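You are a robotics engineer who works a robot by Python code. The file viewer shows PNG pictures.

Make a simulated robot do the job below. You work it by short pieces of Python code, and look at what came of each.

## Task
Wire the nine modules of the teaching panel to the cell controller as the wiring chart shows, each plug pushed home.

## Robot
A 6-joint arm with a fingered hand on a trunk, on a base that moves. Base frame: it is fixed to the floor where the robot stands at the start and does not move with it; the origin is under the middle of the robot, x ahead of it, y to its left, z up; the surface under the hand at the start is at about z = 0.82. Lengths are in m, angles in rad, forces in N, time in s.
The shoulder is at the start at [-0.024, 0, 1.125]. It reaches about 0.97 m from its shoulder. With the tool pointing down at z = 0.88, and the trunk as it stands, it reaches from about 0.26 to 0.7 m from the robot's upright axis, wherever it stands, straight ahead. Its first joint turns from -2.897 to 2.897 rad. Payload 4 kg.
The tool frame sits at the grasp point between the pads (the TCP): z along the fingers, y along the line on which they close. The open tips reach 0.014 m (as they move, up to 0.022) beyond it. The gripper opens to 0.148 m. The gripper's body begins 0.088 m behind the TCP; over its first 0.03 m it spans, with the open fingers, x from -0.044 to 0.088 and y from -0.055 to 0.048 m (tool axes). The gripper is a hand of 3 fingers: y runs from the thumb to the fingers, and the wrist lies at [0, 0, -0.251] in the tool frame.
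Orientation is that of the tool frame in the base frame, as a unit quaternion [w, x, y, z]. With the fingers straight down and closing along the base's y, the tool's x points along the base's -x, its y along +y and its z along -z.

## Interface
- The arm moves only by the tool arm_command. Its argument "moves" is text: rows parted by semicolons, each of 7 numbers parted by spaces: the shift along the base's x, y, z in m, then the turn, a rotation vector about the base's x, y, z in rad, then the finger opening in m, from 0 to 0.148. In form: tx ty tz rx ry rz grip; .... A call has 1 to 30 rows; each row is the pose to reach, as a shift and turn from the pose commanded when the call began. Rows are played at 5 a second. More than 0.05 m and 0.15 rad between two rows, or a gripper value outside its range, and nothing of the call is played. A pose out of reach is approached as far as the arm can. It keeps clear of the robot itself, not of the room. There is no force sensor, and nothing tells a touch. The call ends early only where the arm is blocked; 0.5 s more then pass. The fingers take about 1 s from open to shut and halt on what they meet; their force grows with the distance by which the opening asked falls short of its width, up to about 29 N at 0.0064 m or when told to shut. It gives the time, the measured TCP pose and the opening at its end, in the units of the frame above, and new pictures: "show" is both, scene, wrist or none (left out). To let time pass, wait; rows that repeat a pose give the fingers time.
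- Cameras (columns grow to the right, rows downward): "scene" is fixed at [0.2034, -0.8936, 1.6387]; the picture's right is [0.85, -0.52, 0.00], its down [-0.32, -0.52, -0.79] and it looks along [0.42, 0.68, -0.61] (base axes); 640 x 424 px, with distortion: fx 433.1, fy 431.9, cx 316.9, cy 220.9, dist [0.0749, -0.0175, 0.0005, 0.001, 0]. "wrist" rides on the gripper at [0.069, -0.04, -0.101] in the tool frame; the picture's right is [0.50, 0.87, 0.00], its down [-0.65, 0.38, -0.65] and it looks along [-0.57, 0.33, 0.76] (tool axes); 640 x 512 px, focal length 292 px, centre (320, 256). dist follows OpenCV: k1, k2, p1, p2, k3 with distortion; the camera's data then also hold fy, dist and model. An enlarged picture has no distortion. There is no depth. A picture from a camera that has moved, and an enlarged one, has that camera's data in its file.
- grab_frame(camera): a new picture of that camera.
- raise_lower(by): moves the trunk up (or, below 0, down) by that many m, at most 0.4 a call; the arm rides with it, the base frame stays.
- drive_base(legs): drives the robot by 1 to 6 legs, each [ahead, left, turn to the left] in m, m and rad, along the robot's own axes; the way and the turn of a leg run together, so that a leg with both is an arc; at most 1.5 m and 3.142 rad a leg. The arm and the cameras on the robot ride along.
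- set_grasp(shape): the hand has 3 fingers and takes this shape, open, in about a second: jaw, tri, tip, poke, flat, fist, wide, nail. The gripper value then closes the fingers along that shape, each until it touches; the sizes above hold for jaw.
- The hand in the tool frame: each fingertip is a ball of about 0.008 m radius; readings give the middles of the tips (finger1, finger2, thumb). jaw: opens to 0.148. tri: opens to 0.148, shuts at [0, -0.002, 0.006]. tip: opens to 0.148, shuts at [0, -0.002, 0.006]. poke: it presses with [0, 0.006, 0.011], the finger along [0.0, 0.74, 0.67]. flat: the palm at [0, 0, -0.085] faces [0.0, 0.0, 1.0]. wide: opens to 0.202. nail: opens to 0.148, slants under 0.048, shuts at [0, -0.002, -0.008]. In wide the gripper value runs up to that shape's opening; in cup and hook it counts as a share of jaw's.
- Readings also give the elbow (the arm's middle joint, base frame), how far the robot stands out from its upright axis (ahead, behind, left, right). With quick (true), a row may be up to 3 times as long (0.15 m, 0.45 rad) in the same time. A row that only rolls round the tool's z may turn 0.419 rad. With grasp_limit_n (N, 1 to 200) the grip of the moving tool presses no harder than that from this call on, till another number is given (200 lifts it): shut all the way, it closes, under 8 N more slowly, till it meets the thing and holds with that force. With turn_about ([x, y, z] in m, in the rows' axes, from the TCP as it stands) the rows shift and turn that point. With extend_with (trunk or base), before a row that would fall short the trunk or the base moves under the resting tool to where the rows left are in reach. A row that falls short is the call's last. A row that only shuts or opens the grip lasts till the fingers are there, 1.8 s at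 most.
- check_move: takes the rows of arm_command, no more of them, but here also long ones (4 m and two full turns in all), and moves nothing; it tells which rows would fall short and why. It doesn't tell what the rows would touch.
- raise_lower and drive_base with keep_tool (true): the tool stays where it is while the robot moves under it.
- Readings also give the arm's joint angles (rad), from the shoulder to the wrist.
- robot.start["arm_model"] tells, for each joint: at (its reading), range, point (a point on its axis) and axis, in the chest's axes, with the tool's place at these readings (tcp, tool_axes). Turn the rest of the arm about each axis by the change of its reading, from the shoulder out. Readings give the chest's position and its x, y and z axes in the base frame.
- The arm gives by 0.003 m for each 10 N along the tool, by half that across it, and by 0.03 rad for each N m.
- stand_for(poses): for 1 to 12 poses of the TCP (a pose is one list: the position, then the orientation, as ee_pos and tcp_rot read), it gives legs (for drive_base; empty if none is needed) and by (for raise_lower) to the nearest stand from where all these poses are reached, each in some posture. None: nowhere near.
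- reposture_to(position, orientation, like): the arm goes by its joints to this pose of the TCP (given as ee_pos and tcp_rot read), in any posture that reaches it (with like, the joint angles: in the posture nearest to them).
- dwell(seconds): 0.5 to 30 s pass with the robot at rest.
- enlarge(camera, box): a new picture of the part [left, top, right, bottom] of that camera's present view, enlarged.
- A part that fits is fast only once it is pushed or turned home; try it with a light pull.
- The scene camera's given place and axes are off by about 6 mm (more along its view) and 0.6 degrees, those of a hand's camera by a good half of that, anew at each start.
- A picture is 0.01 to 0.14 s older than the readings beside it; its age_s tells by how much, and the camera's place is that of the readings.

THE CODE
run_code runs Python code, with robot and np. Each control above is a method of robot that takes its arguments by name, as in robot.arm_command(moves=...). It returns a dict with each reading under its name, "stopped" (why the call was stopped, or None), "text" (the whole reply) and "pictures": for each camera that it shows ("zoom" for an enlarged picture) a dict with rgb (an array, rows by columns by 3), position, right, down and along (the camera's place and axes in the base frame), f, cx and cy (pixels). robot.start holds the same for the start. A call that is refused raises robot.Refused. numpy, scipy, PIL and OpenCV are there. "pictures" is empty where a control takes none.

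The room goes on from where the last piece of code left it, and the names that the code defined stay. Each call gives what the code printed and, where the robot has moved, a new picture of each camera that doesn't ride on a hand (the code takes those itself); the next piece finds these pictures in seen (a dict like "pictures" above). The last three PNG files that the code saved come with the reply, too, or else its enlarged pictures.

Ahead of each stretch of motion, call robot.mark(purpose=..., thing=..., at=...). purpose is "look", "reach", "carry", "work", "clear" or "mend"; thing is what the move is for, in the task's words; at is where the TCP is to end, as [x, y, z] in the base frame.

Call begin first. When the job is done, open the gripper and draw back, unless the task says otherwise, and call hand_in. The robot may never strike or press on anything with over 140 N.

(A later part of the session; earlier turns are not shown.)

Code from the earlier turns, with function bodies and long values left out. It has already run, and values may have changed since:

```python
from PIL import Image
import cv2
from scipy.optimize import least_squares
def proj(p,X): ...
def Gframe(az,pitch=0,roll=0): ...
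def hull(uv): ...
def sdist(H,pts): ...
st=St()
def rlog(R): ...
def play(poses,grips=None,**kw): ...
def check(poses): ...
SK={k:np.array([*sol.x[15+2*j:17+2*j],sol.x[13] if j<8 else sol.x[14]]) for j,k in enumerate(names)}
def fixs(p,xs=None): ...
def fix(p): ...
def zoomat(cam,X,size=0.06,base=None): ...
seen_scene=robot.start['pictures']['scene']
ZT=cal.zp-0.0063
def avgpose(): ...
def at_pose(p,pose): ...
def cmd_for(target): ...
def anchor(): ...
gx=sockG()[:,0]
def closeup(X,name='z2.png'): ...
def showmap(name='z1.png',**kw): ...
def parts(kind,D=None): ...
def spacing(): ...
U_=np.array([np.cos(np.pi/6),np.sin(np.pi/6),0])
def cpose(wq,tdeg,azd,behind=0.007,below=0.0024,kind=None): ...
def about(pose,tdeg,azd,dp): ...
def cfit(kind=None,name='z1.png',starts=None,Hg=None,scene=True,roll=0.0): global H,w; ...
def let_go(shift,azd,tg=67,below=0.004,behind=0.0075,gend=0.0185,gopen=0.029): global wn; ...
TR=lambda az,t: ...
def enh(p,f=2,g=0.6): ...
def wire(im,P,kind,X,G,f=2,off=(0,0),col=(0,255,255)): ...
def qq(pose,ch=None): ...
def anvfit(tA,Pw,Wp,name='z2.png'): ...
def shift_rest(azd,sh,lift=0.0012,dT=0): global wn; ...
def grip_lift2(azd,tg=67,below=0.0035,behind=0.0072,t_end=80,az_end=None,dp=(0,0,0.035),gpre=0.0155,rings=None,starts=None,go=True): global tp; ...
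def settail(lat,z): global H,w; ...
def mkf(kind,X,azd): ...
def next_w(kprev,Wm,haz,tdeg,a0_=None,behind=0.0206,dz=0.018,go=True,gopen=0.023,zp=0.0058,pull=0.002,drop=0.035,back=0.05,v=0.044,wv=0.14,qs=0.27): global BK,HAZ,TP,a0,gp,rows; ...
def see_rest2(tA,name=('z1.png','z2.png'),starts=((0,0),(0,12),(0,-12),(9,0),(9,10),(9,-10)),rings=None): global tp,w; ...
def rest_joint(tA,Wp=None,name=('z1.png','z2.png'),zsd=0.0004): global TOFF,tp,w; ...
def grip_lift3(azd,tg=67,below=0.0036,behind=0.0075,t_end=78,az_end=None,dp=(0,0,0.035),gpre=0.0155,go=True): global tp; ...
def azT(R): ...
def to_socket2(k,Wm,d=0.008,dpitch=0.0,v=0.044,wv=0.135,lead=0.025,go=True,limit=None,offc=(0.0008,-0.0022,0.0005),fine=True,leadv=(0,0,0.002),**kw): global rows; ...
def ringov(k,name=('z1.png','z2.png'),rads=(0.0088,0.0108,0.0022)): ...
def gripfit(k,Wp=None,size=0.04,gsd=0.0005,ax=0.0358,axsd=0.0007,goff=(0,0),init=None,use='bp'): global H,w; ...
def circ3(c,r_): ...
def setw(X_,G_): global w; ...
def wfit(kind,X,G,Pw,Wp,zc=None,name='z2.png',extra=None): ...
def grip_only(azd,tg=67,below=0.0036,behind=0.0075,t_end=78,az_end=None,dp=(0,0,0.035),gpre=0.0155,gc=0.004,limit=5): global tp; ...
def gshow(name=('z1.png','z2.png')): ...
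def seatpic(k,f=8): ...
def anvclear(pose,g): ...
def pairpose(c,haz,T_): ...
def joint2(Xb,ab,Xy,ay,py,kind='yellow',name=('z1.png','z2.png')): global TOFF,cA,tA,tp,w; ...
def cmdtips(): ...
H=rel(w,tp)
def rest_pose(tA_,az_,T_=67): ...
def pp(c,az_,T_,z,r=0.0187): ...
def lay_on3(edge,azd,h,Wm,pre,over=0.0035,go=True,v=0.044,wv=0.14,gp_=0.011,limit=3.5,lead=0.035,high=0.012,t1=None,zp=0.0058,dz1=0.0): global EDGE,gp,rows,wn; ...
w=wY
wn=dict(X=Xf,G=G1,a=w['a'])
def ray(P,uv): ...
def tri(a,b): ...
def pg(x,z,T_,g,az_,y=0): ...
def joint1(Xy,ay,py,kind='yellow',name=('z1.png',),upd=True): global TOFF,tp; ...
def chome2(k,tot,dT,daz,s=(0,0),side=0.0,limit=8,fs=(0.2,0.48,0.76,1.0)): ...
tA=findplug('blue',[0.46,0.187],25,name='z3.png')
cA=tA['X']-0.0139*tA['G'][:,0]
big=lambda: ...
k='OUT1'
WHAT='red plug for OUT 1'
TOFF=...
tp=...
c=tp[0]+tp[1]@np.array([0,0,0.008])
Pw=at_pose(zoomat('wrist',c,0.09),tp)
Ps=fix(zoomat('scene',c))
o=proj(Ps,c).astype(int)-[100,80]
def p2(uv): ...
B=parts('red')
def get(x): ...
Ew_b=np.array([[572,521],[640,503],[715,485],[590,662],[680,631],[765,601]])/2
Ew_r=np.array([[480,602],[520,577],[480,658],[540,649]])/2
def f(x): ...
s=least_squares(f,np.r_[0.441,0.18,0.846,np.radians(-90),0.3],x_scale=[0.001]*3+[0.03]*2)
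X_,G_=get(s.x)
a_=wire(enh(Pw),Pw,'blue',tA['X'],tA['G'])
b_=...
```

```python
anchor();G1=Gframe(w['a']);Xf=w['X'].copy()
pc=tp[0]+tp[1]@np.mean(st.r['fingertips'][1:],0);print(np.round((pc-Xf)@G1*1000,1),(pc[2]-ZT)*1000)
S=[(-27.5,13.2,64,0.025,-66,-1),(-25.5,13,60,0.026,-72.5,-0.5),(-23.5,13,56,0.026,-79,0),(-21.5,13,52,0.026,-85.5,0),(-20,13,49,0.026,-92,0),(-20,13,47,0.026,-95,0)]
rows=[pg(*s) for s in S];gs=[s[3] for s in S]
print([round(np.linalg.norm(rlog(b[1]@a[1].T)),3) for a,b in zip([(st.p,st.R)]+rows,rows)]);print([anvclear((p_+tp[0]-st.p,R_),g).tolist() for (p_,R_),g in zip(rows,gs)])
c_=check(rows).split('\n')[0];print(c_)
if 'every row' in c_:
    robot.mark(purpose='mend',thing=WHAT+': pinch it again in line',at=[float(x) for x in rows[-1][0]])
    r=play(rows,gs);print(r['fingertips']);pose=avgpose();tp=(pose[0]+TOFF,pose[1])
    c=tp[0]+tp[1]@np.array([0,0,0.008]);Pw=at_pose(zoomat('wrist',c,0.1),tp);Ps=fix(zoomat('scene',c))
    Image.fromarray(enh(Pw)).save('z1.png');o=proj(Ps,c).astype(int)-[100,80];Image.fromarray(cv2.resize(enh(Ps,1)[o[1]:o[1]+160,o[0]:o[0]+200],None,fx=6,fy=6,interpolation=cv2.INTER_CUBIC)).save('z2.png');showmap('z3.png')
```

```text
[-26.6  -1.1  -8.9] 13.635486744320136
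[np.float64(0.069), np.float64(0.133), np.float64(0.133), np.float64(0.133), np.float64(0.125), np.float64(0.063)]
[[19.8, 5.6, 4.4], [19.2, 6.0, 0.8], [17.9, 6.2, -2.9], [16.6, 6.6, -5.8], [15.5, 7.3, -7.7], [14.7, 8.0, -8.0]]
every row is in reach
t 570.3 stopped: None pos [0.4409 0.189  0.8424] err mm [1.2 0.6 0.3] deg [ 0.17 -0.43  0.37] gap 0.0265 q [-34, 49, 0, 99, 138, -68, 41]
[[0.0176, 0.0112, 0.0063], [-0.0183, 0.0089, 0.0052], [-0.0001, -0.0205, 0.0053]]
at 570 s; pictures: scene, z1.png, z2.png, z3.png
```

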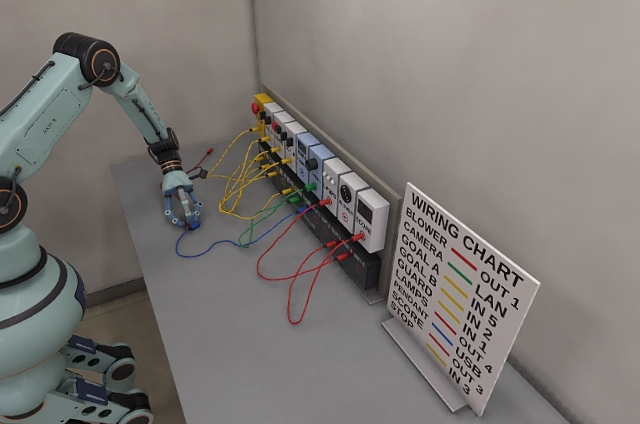

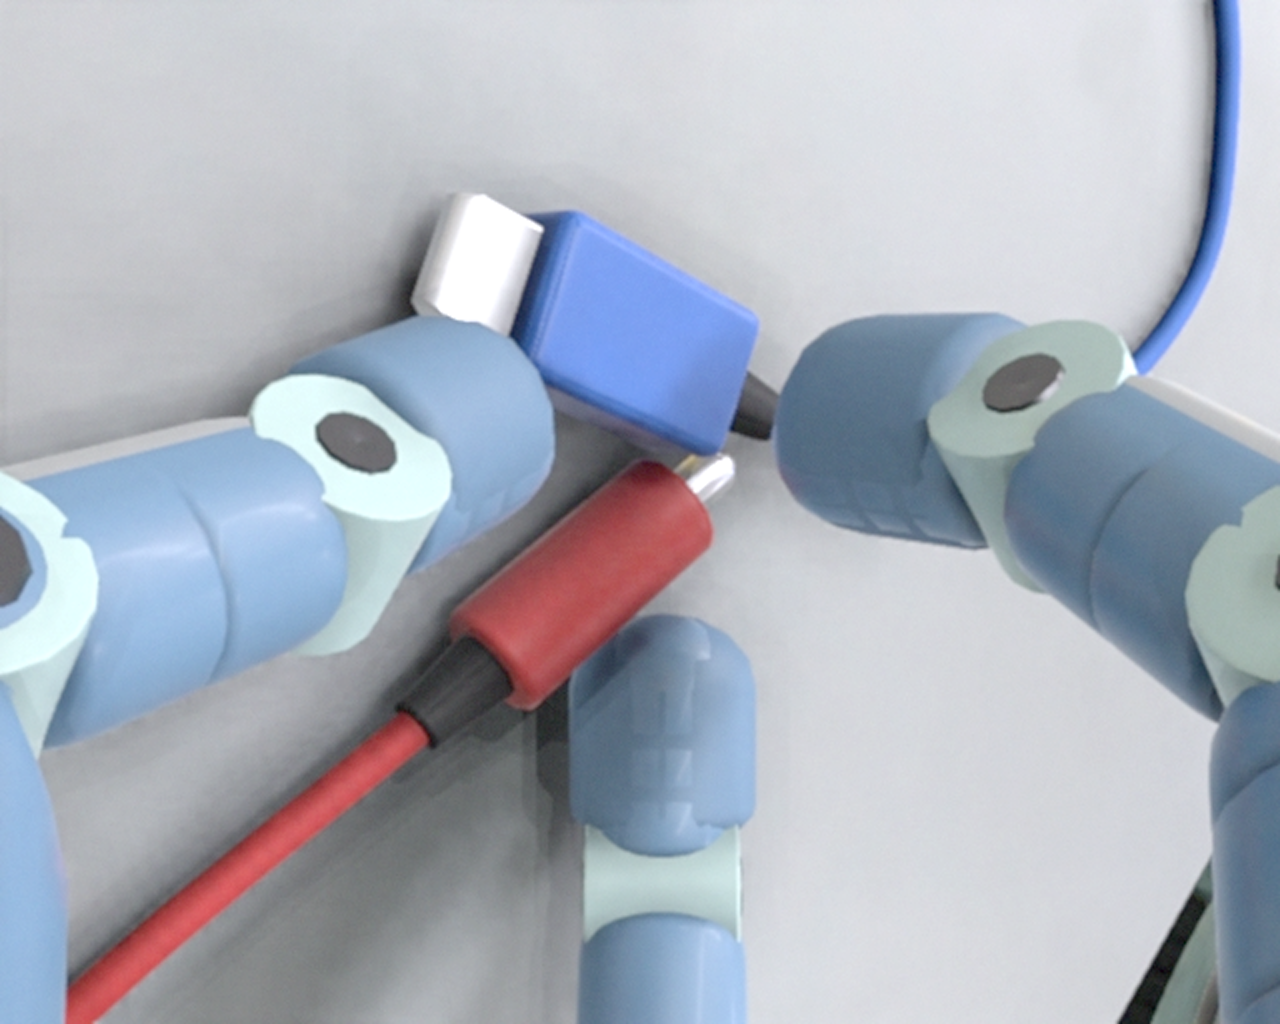

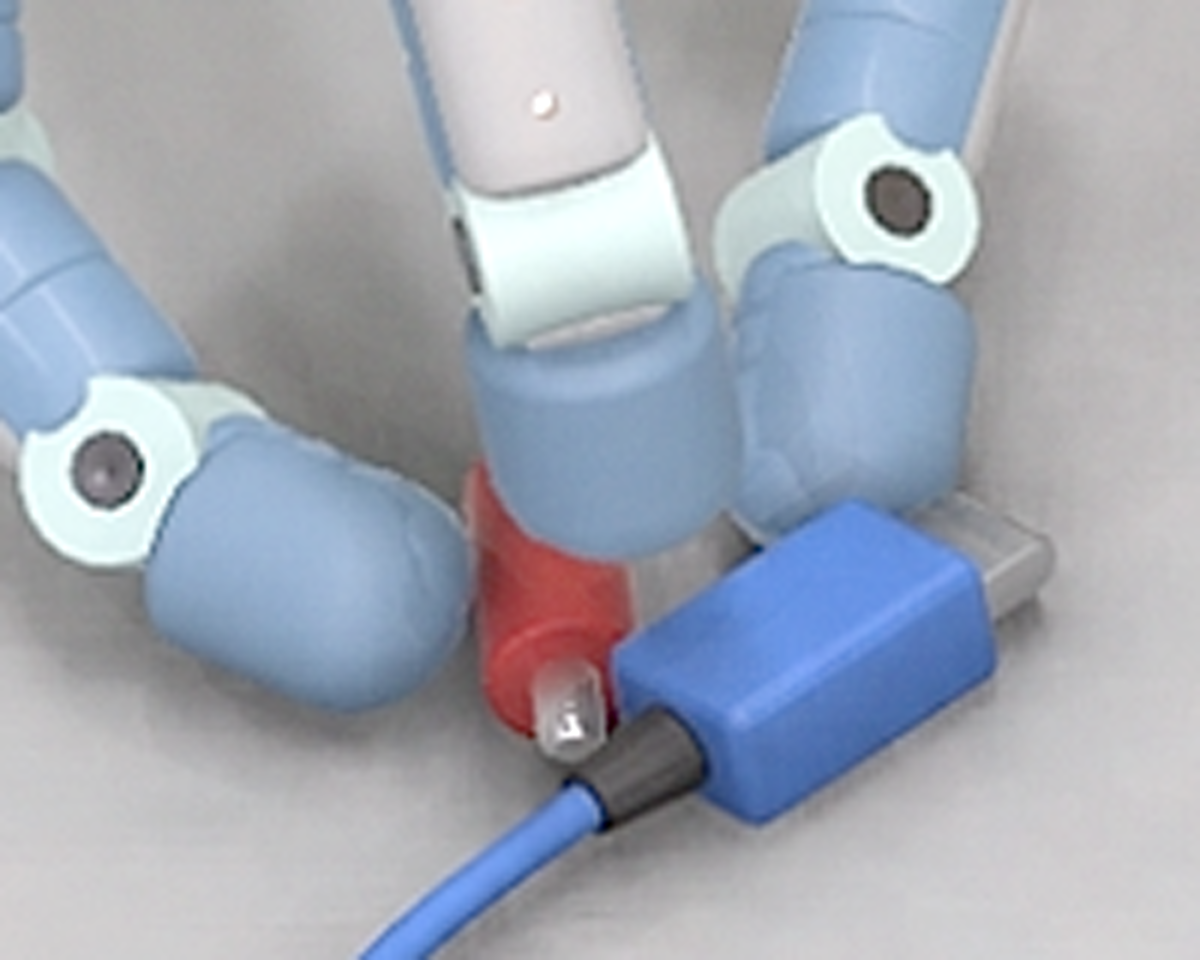

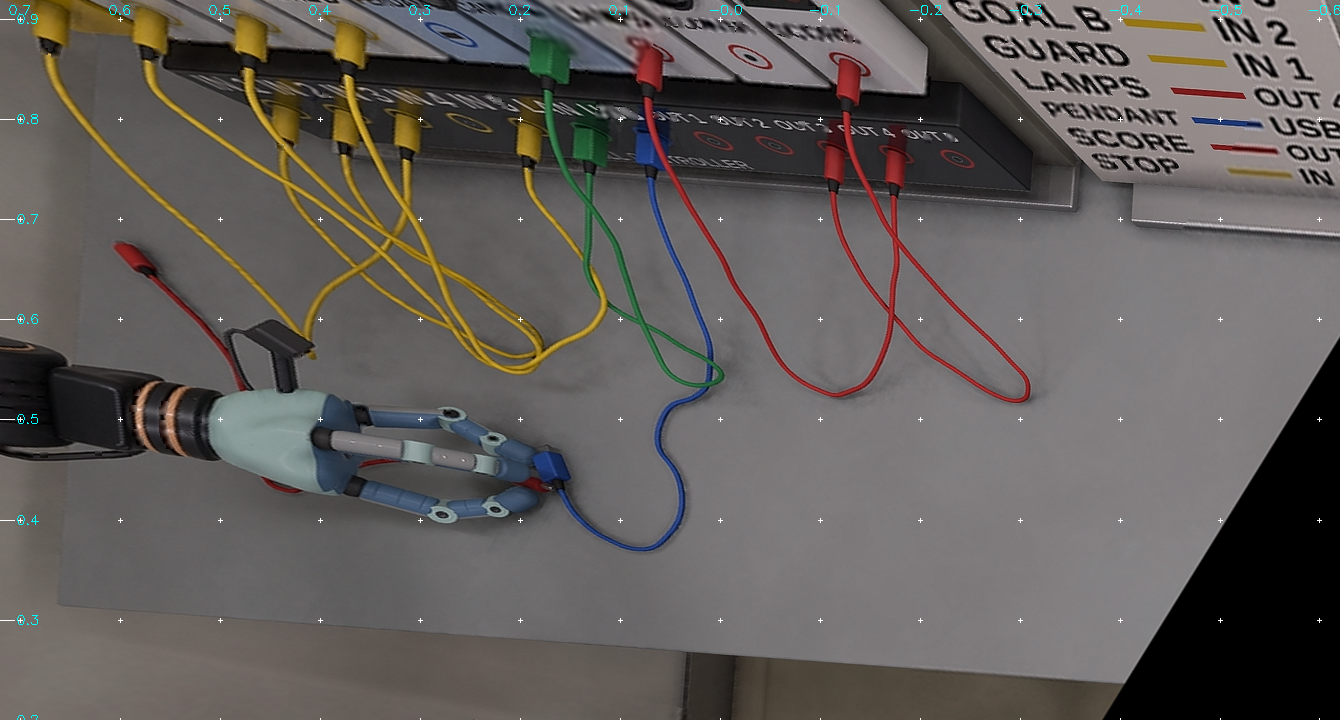

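```python
def onplane(P,uv,z):
    o_,d=ray(P,uv);return o_+d*(z-o_[2])/d[2]
tipR=onplane(Pw,np.array([722,468])/2,ZT+0.0064);tailR=onplane(Pw,np.array([415,728])/2,ZT+0.0064);d_=tipR-tailR;ay=np.arctan2(d_[1],d_[0]);print(tipR,tailR,np.degrees(ay))
fr=onplane(Pw,np.array([553,295])/2,ZT+0.013);re=onplane(Pw,np.array([738,385])/2,ZT+0.013);d2=fr-re;ab=np.arctan2(d2[1],d2[0]);print(fr,re,np.degrees(ab))
joint2(fr+0.001*Gframe(ab)[:,0],ab,tailR+0.040*Gframe(ay)[:,0],ay,0.0,kind='red')
print('anvil centre',np.round((cA-w['X'])@Gframe(w['a'])*1000,1))
```

```text
[0.431  0.1696 0.8273] [0.4434 0.2147 0.8273] -105.46363053056659
[0.464  0.1753 0.8339] [0.4405 0.1651 0.8339] 23.480724296427145
blue [0.4655 0.1744 0.8274] 22.416959461043096 plug [0.4344 0.1787 0.8272] [-106.6826   -4.4682] TOFF [1.8 1.8 0. ] true-cmd [2.5 2.1 0.8]
tips rel plug mm [[3.0, 7.0, 26.9], [-14.3, -13.3, 2.8], [-20.6, 20.7, 2.9]]
anvil centre [ 3.9 20.2  0.1]
at 570 s; pictures: z1.png, z2.png
```

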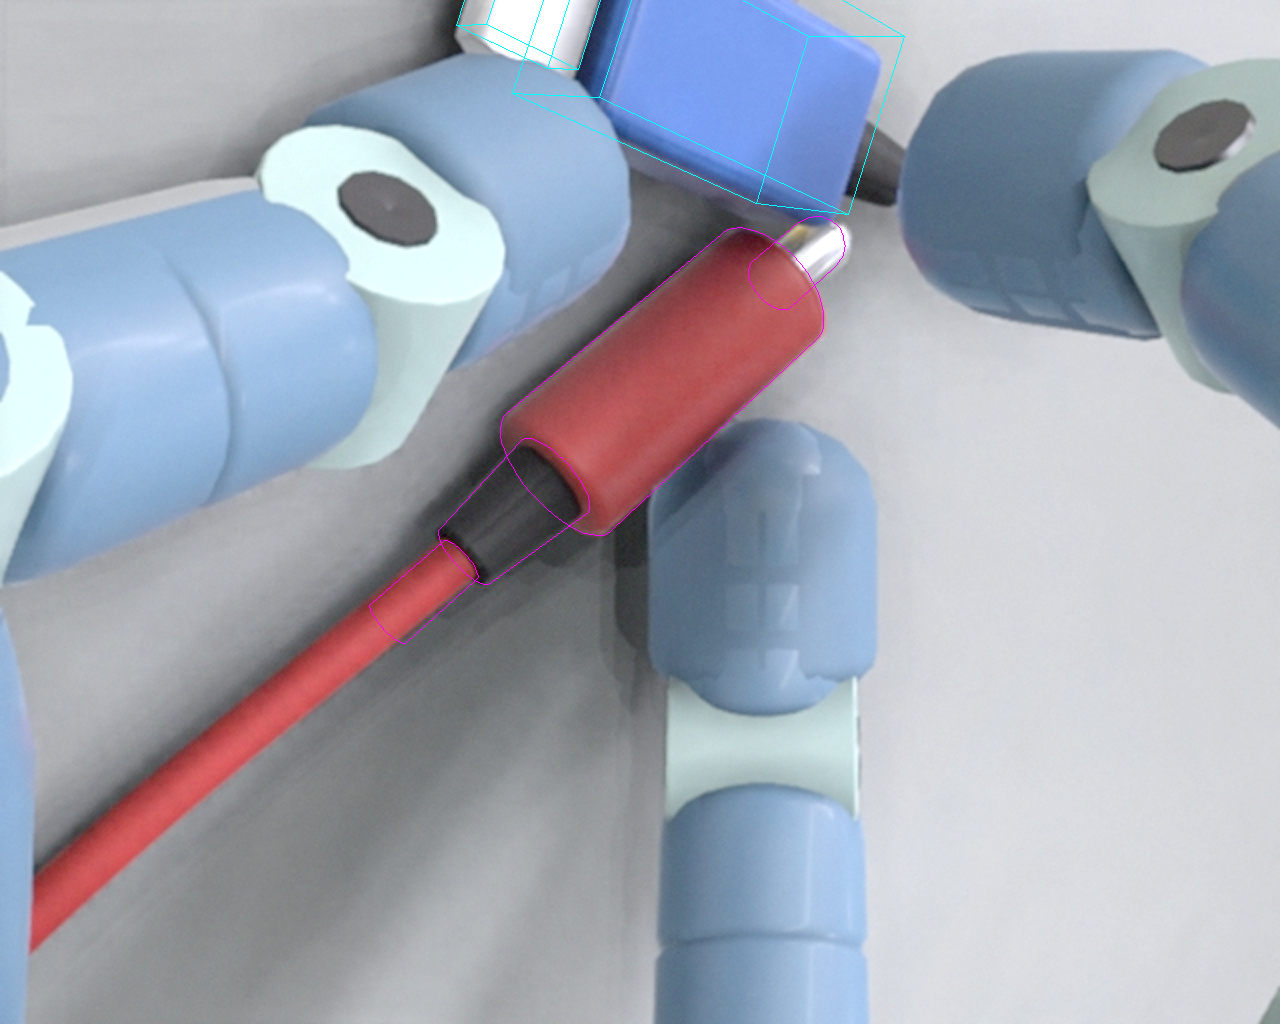

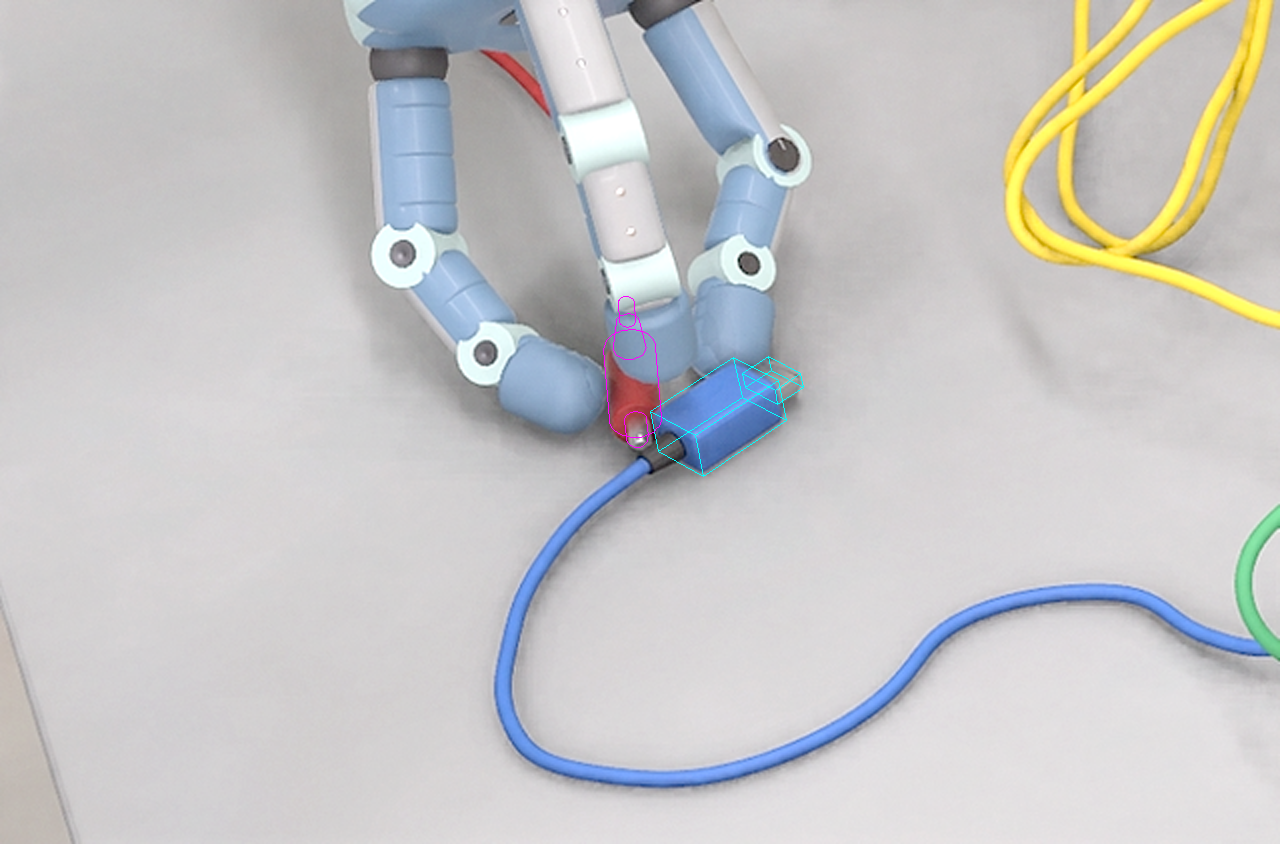

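```python
anchor();G1=Gframe(w['a']);Xf=w['X'].copy();u_=np.array([0,0,1.])
def pgr(x,z,T_,r,az_,y=0,X=None,G=None):
    X=Xf if X is None else X;G=G1 if G is None else G
    R=TR(np.radians(az_),np.radians(T_));c=X+x*0.001*G[:,0]+y*0.001*G[:,1];c[2]=ZT+z*0.001;return cmd_for((c-R@(-r*0.0005*U_+[0,0,0.0045]),R))
p0=pgr(-20.5,9.3,46,14.8,-102,0.8)
E_=cA+0.0068*tA['G'][:,0]+0.00825*tA['G'][:,1];AZR=-103;G2=Gframe(np.radians(AZR));X2=E_+0.0238*G2[:,0];X2[2]=ZT+0.0194;wn=dict(X=X2,G=G2,a=np.radians(AZR))
p1=pgr(-21,20.9,49,14.8,-99,0,X2,G2);d_=p1[0]-p0[0];print(d_,anvclear((p1[0]+tp[0]-st.p,p1[1]),0.0132),anvclear(cpose(wn,66,-99,below=0.0036,behind=0.0075),0.012))
rows=[(p0[0]+0.009*u_-0.001*G1[:,0],p0[1]),(p0[0]+0.019*u_+d_*[0.15,0.15,0],p0[1]),(p0[0]+0.021*u_+d_*[0.7,0.7,0],p1[1]),(p1[0]+0.005*u_,p1[1]),p1]
c_=check([p0]+rows).split('\n')[0];print(c_)
if 'every row' in c_:
    robot.mark(purpose='mend',thing=WHAT+': pinch it again',at=[float(x) for x in p0[0]])
    play([p0]*4,[0.023,0.011,0.011,0.011],grasp_limit_n=3.5);print(st.r['fingertips'],'spacing %.1f'%spacing())
    if 23<spacing()<33:
        robot.mark(purpose='carry',thing=WHAT+': rest it with its tail free to regrip',at=[float(x) for x in p1[0]])
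        play(rows,[0.011]*len(rows));print(st.r['fingertips'],'spacing %.1f'%spacing());pose=avgpose();tp=(pose[0]+TOFF,pose[1]);closeup(X2-0.014*G2[:,0])
```

```text
[ 0.0143 -0.021   0.0117] [15.7 -0.2 -1. ] [13.5  7.9  2.7]
every row is in reach
t 571.6 stopped: None pos [0.4384 0.1954 0.8382] err mm [0.2 1.3 0.4] deg [-0.25 -0.2  -0.01] gap 0.014 q [-33, 50, 0, 95, 144, -70, 42]
[[0.0094, 0.0051, 0.0035], [-0.0127, 0.0077, 0.0058], [0.0, -0.0126, 0.0049]] spacing 24.0
t 573.0 stopped: None pos [0.4523 0.1731 0.8518] err mm [-0.2 -0.   2.4] deg [ 0.03 -0.04  0.19] gap 0.0133 q [-31, 50, 0, 96, 140, -72, 40]
[[0.0094, 0.0051, 0.0035], [-0.0119, 0.0075, 0.0055], [0.0, -0.0126, 0.0049]] spacing 23.4
at 573 s; pictures: scene, z2.png
```

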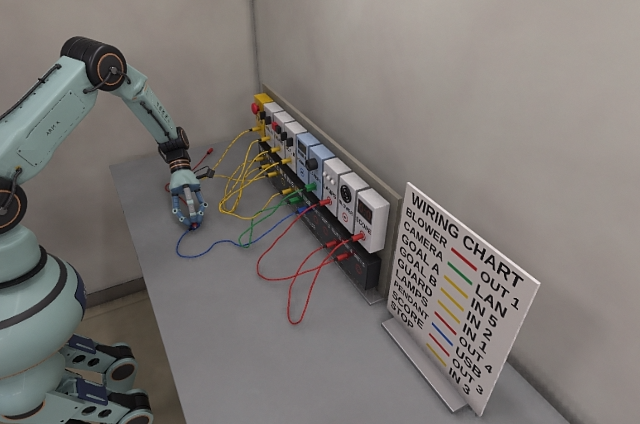

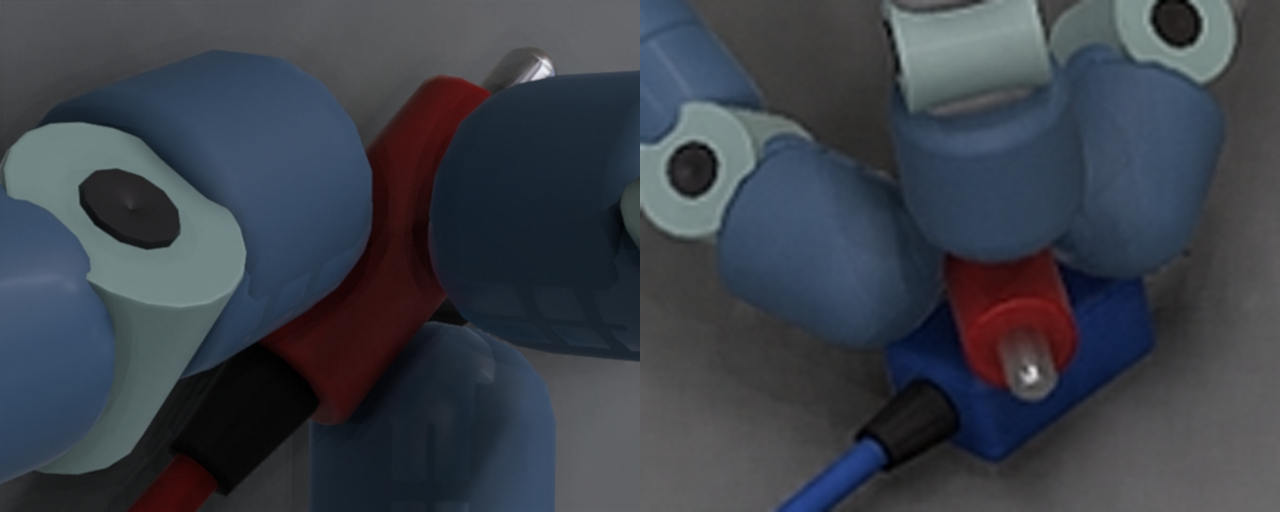

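```python
see_rest2(tA,starts=((0,0),(0,8)));rest_joint(tA)
print('near edge crossing',[np.round((w['X']-s_*w['G'][:,0]-cA)@tA['G']*1000,1) for s_ in(0.018,0.022,0.026)])
```

```text
scores [88, 84] front [0.4497 0.1545 0.8412] az -100.0 pitch 1.2 true-cmd [1.3 1.7 1.5]
tips rel plug mm [[-10.8, 1.0, 15.8], [-20.6, -12.0, 1.7], [-21.2, 11.4, 2.2]]
front/shoulder rel anvil centre [array([ -8.4, -12.4,  13.8]), array([ 6.7, 11.2, 13.2])]
front [0.4494 0.152  0.8405] az -99.7 pitch 0.8 true-cmd [3.3 1.  4. ] TOFF [3.9 1.1 2.5] [[54, 21, 36, 0], [32, 7, 0, 0]]
tips rel plug mm [[-13.0, 3.0, 18.9], [-22.8, -9.9, 4.7], [-23.3, 13.5, 5.2]]
front/shoulder rel anvil centre [array([ -9.6, -14.6,  13.2]), array([ 5.3,  9.1, 12.8])]
near edge crossing [array([-0. ,  0.7, 12.9]), array([ 2.1,  4.1, 12.9]), array([ 4.2,  7.4, 12.8])]
at 573 s; pictures: z1.png, z2.png
```

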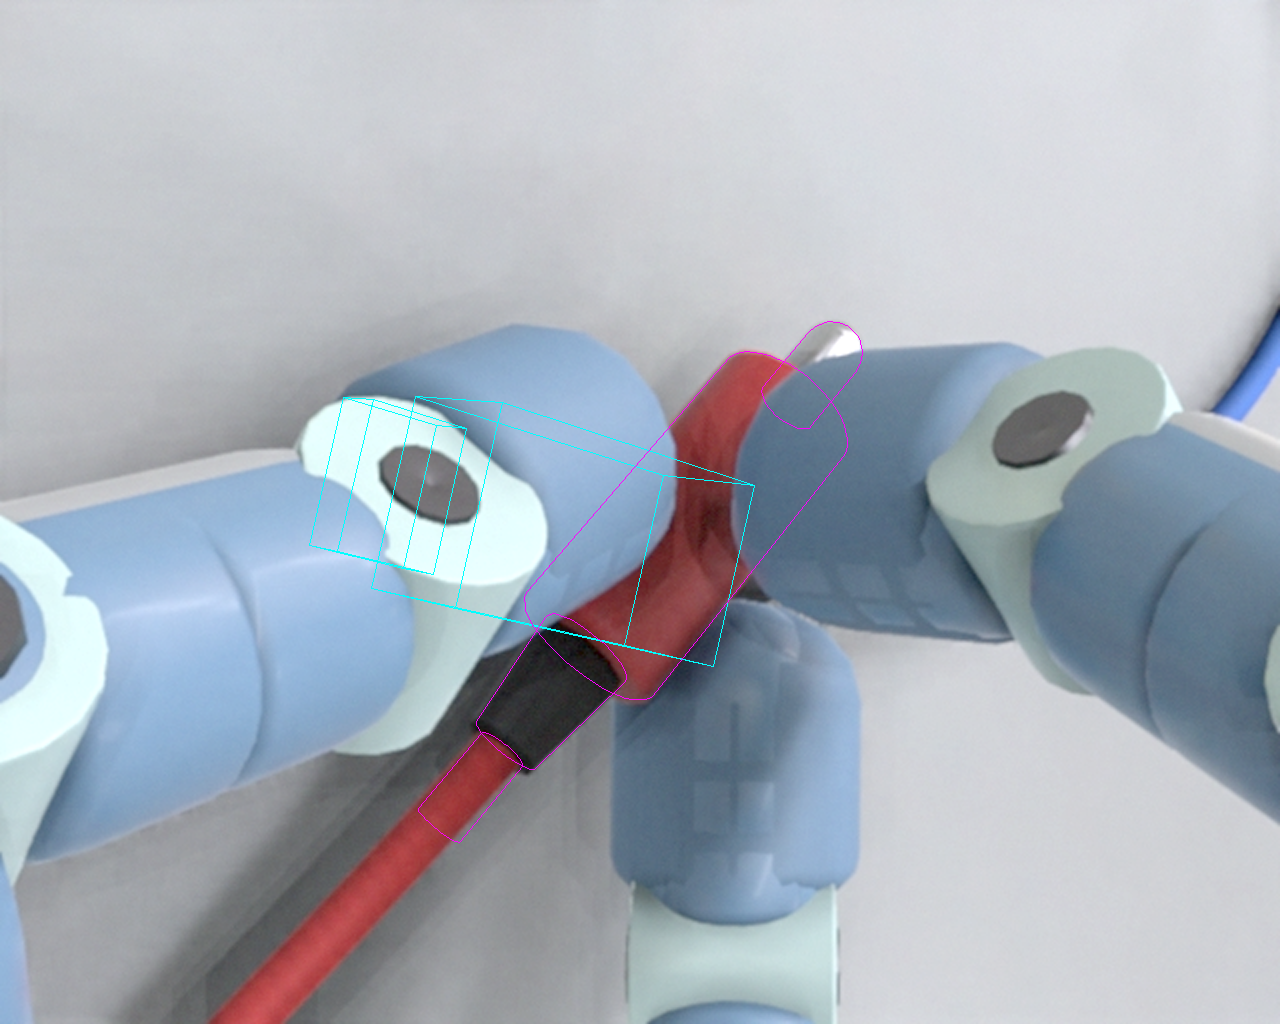

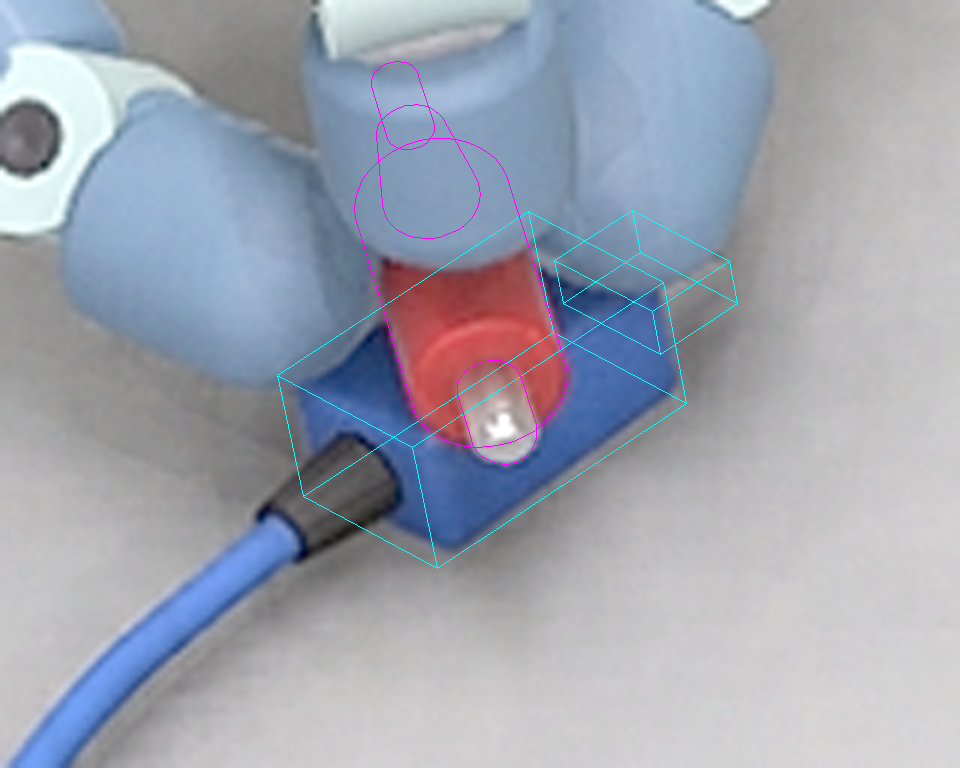

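```python
TOFF=np.array([0.0028,0.0014,0.0012]);pose=avgpose();tp=(pose[0]+TOFF,pose[1]);anchor()
X0=np.array([0.4495,0.1531,ZT+0.0194]);G1=Gframe(np.radians(-100));print('tips',[np.round(G1.T@(tp[0]+tp[1]@np.array(t_)-X0)*1000,1).tolist() for t_ in st.r['fingertips']])
sh=-0.0022*G1[:,0]+0.0022*G1[:,1];Xf=X0+sh;wn=dict(X=Xf,G=G1,a=np.radians(-100))
a_=(st.p+sh-[0,0,0.0006],st.R.copy());e_=cmd_for(cpose(wn,67,-98,below=0.0038,behind=0.0075))
rows=[a_,a_,pgr(-29,22.5,54,18,-99),pgr(-36,19,60,17,-98.5),pgr(-37.5,14.6,66,15,-98),e_,e_,e_]
gs=[0.011,0.022,0.022,0.021,0.0165,0.004,0.004,0.004]
print([np.round((p_-st.p)@G1*1000,1).tolist() for p_,_ in rows],[anvclear((p_+tp[0]-st.p,R_),0.015).tolist() for p_,R_ in rows])
c_=check(rows).split('\n')[0];print(c_)
if 'every row' in c_:
    robot.mark(purpose='reach',thing=WHAT+': regrip at its strain relief',at=[float(x) for x in e_[0]])
    r=play(rows,gs,grasp_limit_n=5);print(r['fingertips'],'spacing %.1f'%spacing());pose=avgpose();tp=(pose[0]+TOFF,pose[1]);closeup(Xf-0.022*G1[:,0])
```

```text
tips [[-12.3, 1.9, 17.7], [-21.9, -11.0, 3.4], [-22.5, 12.3, 3.8]]
[[-2.2, 2.2, -0.6], [-2.2, 2.2, -0.6], [-7.6, 0.8, 1.2], [-15.9, 0.7, -2.6], [-18.8, 0.7, -8.0], [-18.3, 0.6, -7.6], [-18.3, 0.6, -7.6], [-18.3, 0.6, -7.6]] [[17.6, 0.9, 1.1], [17.6, 0.9, 1.1], [20.6, 5.0, 3.4], [18.2, 7.9, 3.8], [14.2, 8.3, 3.6], [14.8, 7.8, 3.1], [14.8, 7.8, 3.1], [14.8, 7.8, 3.1]]
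every row is in reach
t 575.5 stopped: None pos [0.4569 0.1908 0.843 ] err mm [ 0.6 -0.3  1.2] deg [ 0.03 -0.47  0.38] gap 0.0115 q [-36, 63, 0, 82, 135, -91, 42]
[[0.0098, 0.0059, 0.0046], [-0.0086, 0.0051, 0.0041], [0.0, -0.011, 0.0044]] spacing 18.3
at 575 s; pictures: scene, z2.png
```

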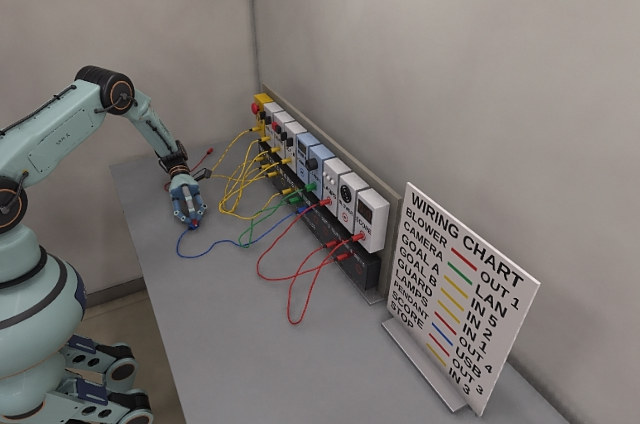

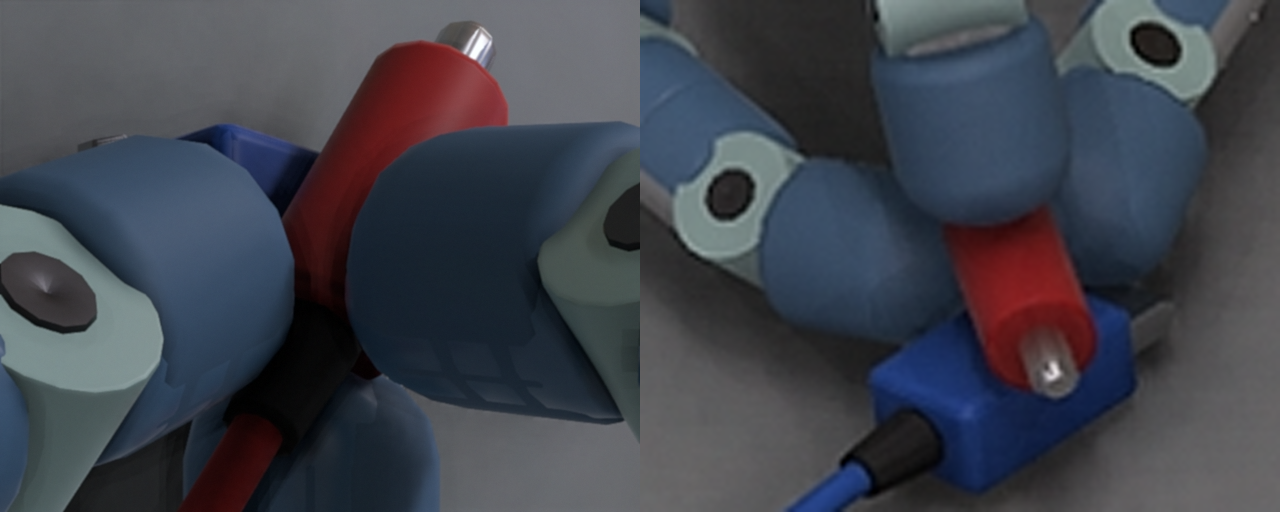

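```python
see_rest2(tA,starts=((0,0),(6,0),(0,6)))
```

```text
scores [68, 67, 67] front [0.4532 0.1568 0.8421] az -99.0 pitch 2.0 true-cmd [2.9 1.1 2.3]
tips rel plug mm [[-26.7, 0.3, 11.7], [-33.9, -8.2, -2.9], [-34.3, 10.1, -3.4]]
front/shoulder rel anvil centre [array([ -4.3, -11.6,  14.7]), array([10.3, 12.3, 13.7])]
at 575 s; pictures: z1.png, z2.png
```

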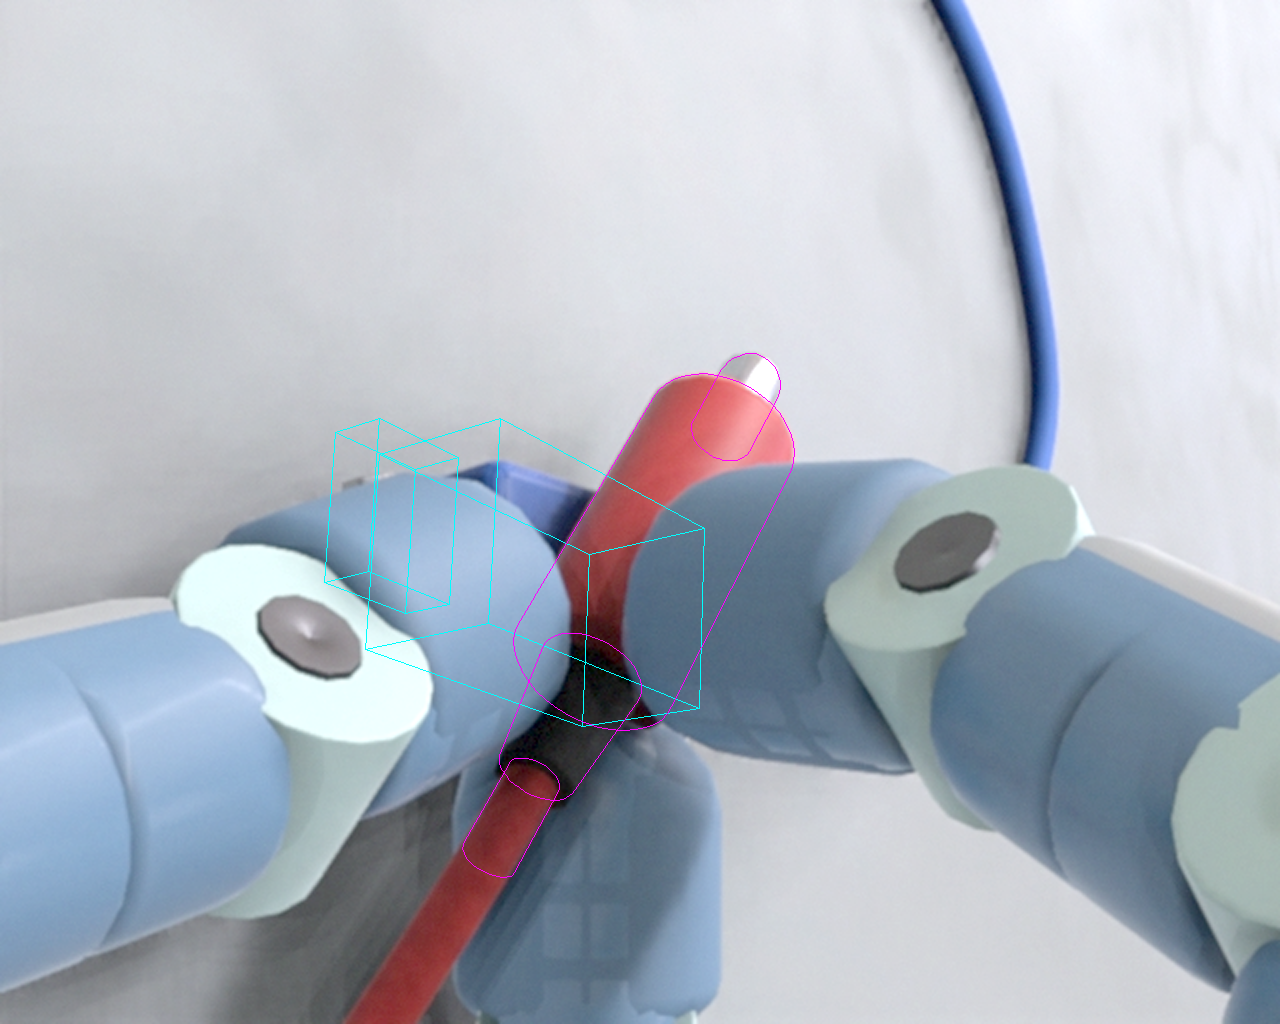

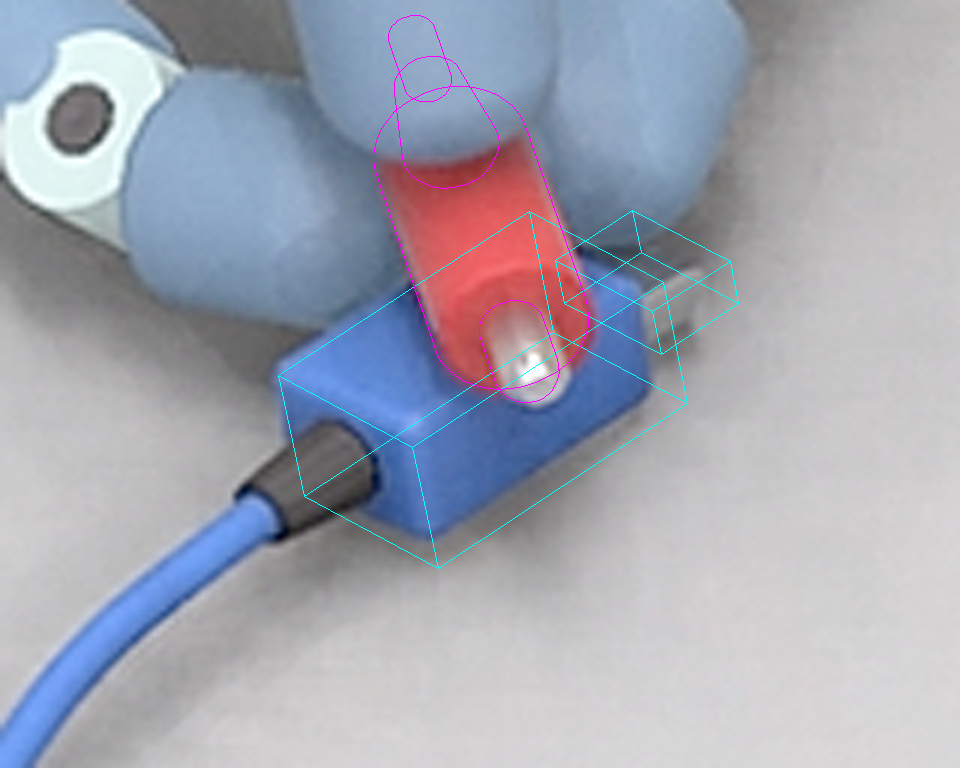

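```python
e_=(st.p.copy(),st.R.copy());tg,t_end,azd,az_end=67,78,-98,-74;dp=np.array([0.012,-0.022,0.05])
ang=np.radians(np.hypot(t_end-tg,az_end-azd));m=int(max(3,np.ceil(ang/0.125+0.8)));S=(np.arange(1,m+1)-0.7)/(m-0.7)
U=[about(e_,tg+(t_end-tg)*s_,azd+(az_end-azd)*s_,dp*[s_*s_,s_*s_,1-(1-s_)**1.6]) for s_ in S]
c_=check(U).split('\n')[0];print(c_)
if 'every row' in c_:
    robot.mark(purpose='carry',thing=WHAT,at=[float(x) for x in SK[k]-0.045*gx])
    r=play(U);print(r['fingertips'],'spacing %.1f'%spacing());pose=avgpose();tp=(pose[0]+TOFF,pose[1]);closeup(tp[0]+tp[1]@np.array([0,0,0.022]));showmap('z3.png')
    P=fix(zoomat('scene',np.array([0.6,-0.02,0.88]),0.34));Image.fromarray(enh(P)).save('z1.png')
```

```text
every row is in reach
t 576.9 stopped: None pos [0.4666 0.1701 0.8919] err mm [0.5 0.9 1.1] deg [ 0.34 -0.13  0.14] gap 0.0108 q [-40, 57, 0, 100, 115, -89, 47]
[[0.0098, 0.0059, 0.0046], [-0.0089, 0.0048, 0.0046], [0.0, -0.011, 0.0044]] spacing 18.1
at 577 s; pictures: scene, z2.png, z3.png, z1.png
```

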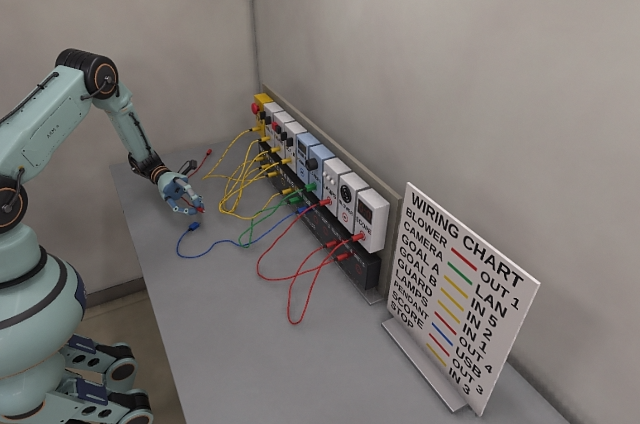

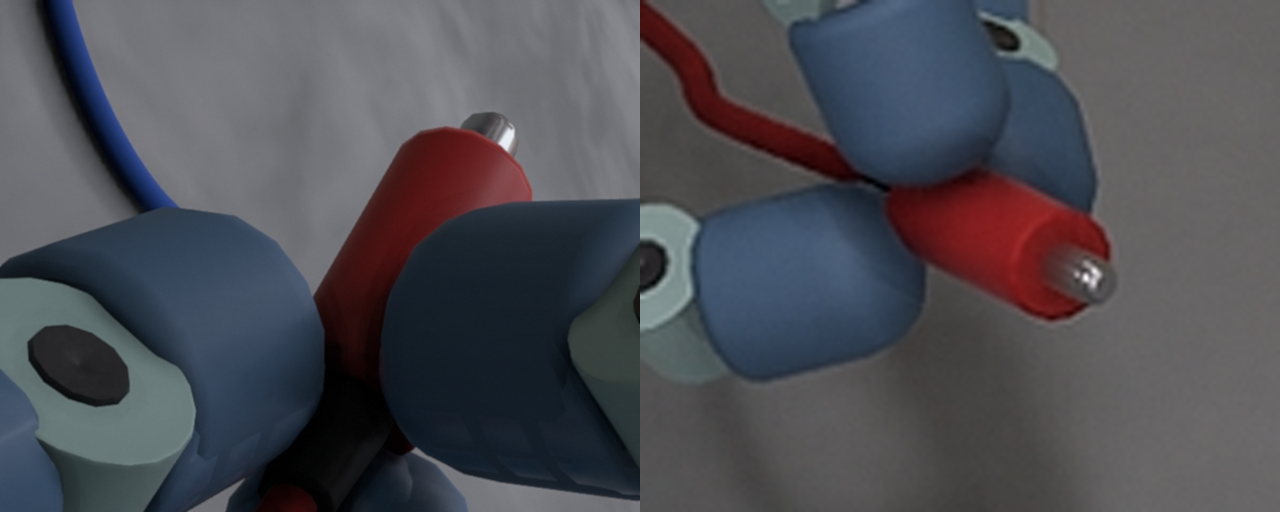

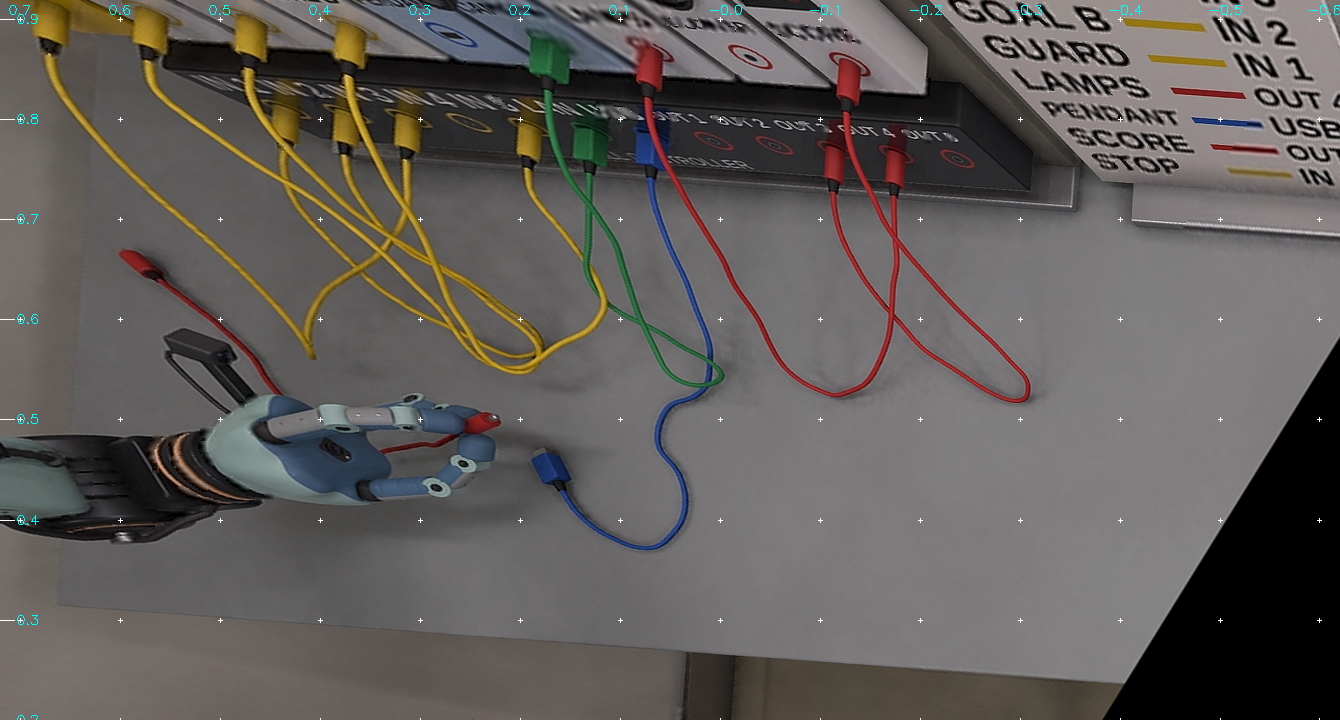

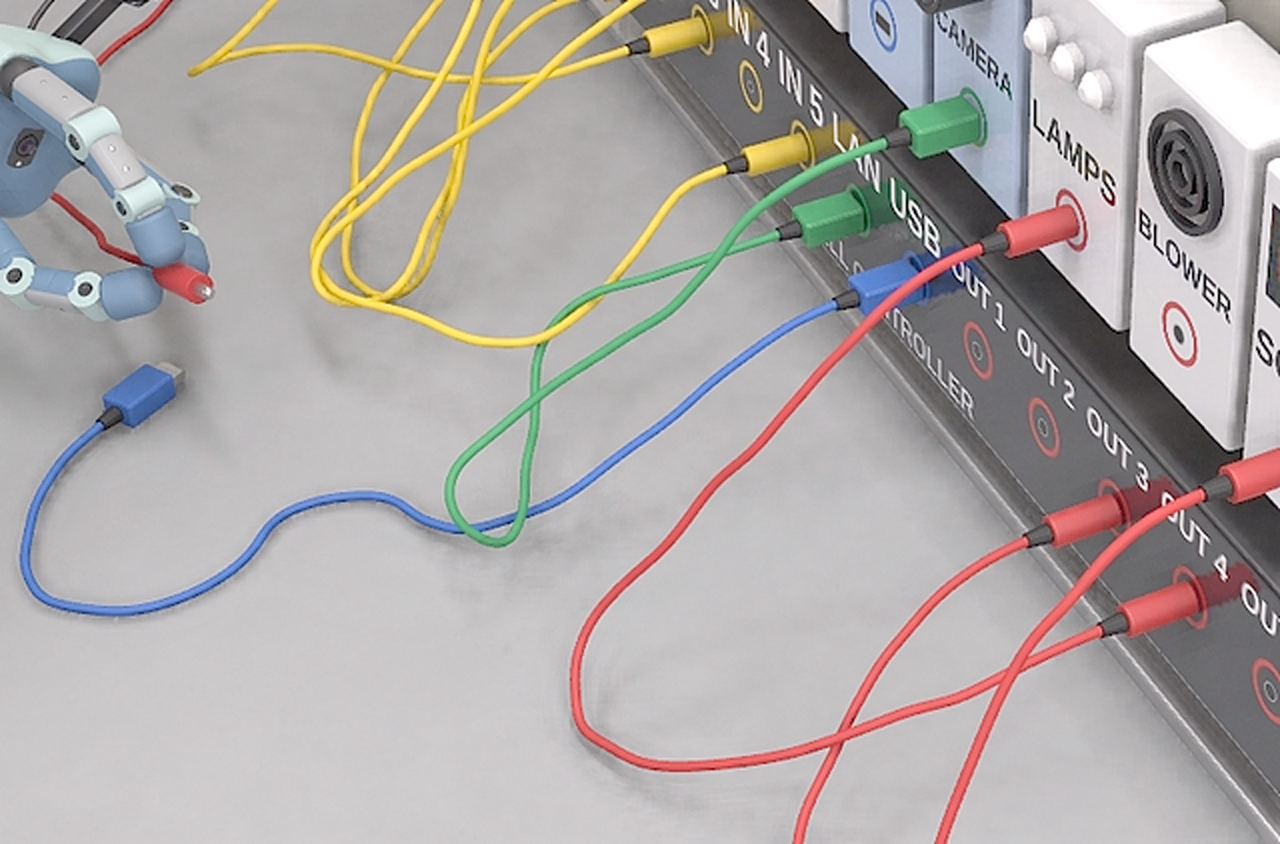

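```python
s_=cfit(starts=[(24,0),(18,0)]);print(H[0]*1000)
Pw=at_pose(zoomat('wrist',np.array([0.56,-0.05,0.89]),0.3),tp);im=enh(Pw);Cs=fixs(seen_scene)['position']
for pt,col in(((0.533,0.02),(255,0,0)),((0.60,0.075),(0,0,255)),((0.68,0.108),(255,0,255)),((0.60,0.085),(0,0,0)),((0.525,-0.115),(0,120,0)),((0.60,-0.033),(255,128,0)),((0.56,-0.058),(0,160,160))):
    Q=np.array([pt[0],pt[1],ZT+0.002])
    for h in(0.0,0.02,0.04,0.06,0.08,0.10,0.12,0.14,0.16):
        q=Q+(Cs-Q)*h/(Cs[2]-Q[2]);uv=(proj(Pw,q)*2).astype(int);cv2.circle(im,tuple(uv),3,col,-1);cv2.putText(im,'%d'%(h*100),tuple(uv+[5,0]),0,0.45,col,1)
Image.fromarray(im).save('z2.png')
```

```text
scores [86, 85] in hand: pitch up 22.0 yaw -3.0 world az -76.8 pitch 9.7 [[69, 17, 0, 0], [31, 6, 0, 0]] sd [0.16 0.1  0.11]
tips rel plug mm [[-27.9, 0.6, 12.2], [-33.8, -8.1, -3.3], [-34.9, 10.0, -3.4]]
[ 8.0415  7.185  35.0142]
at 577 s; pictures: z1.png, z2.png
```

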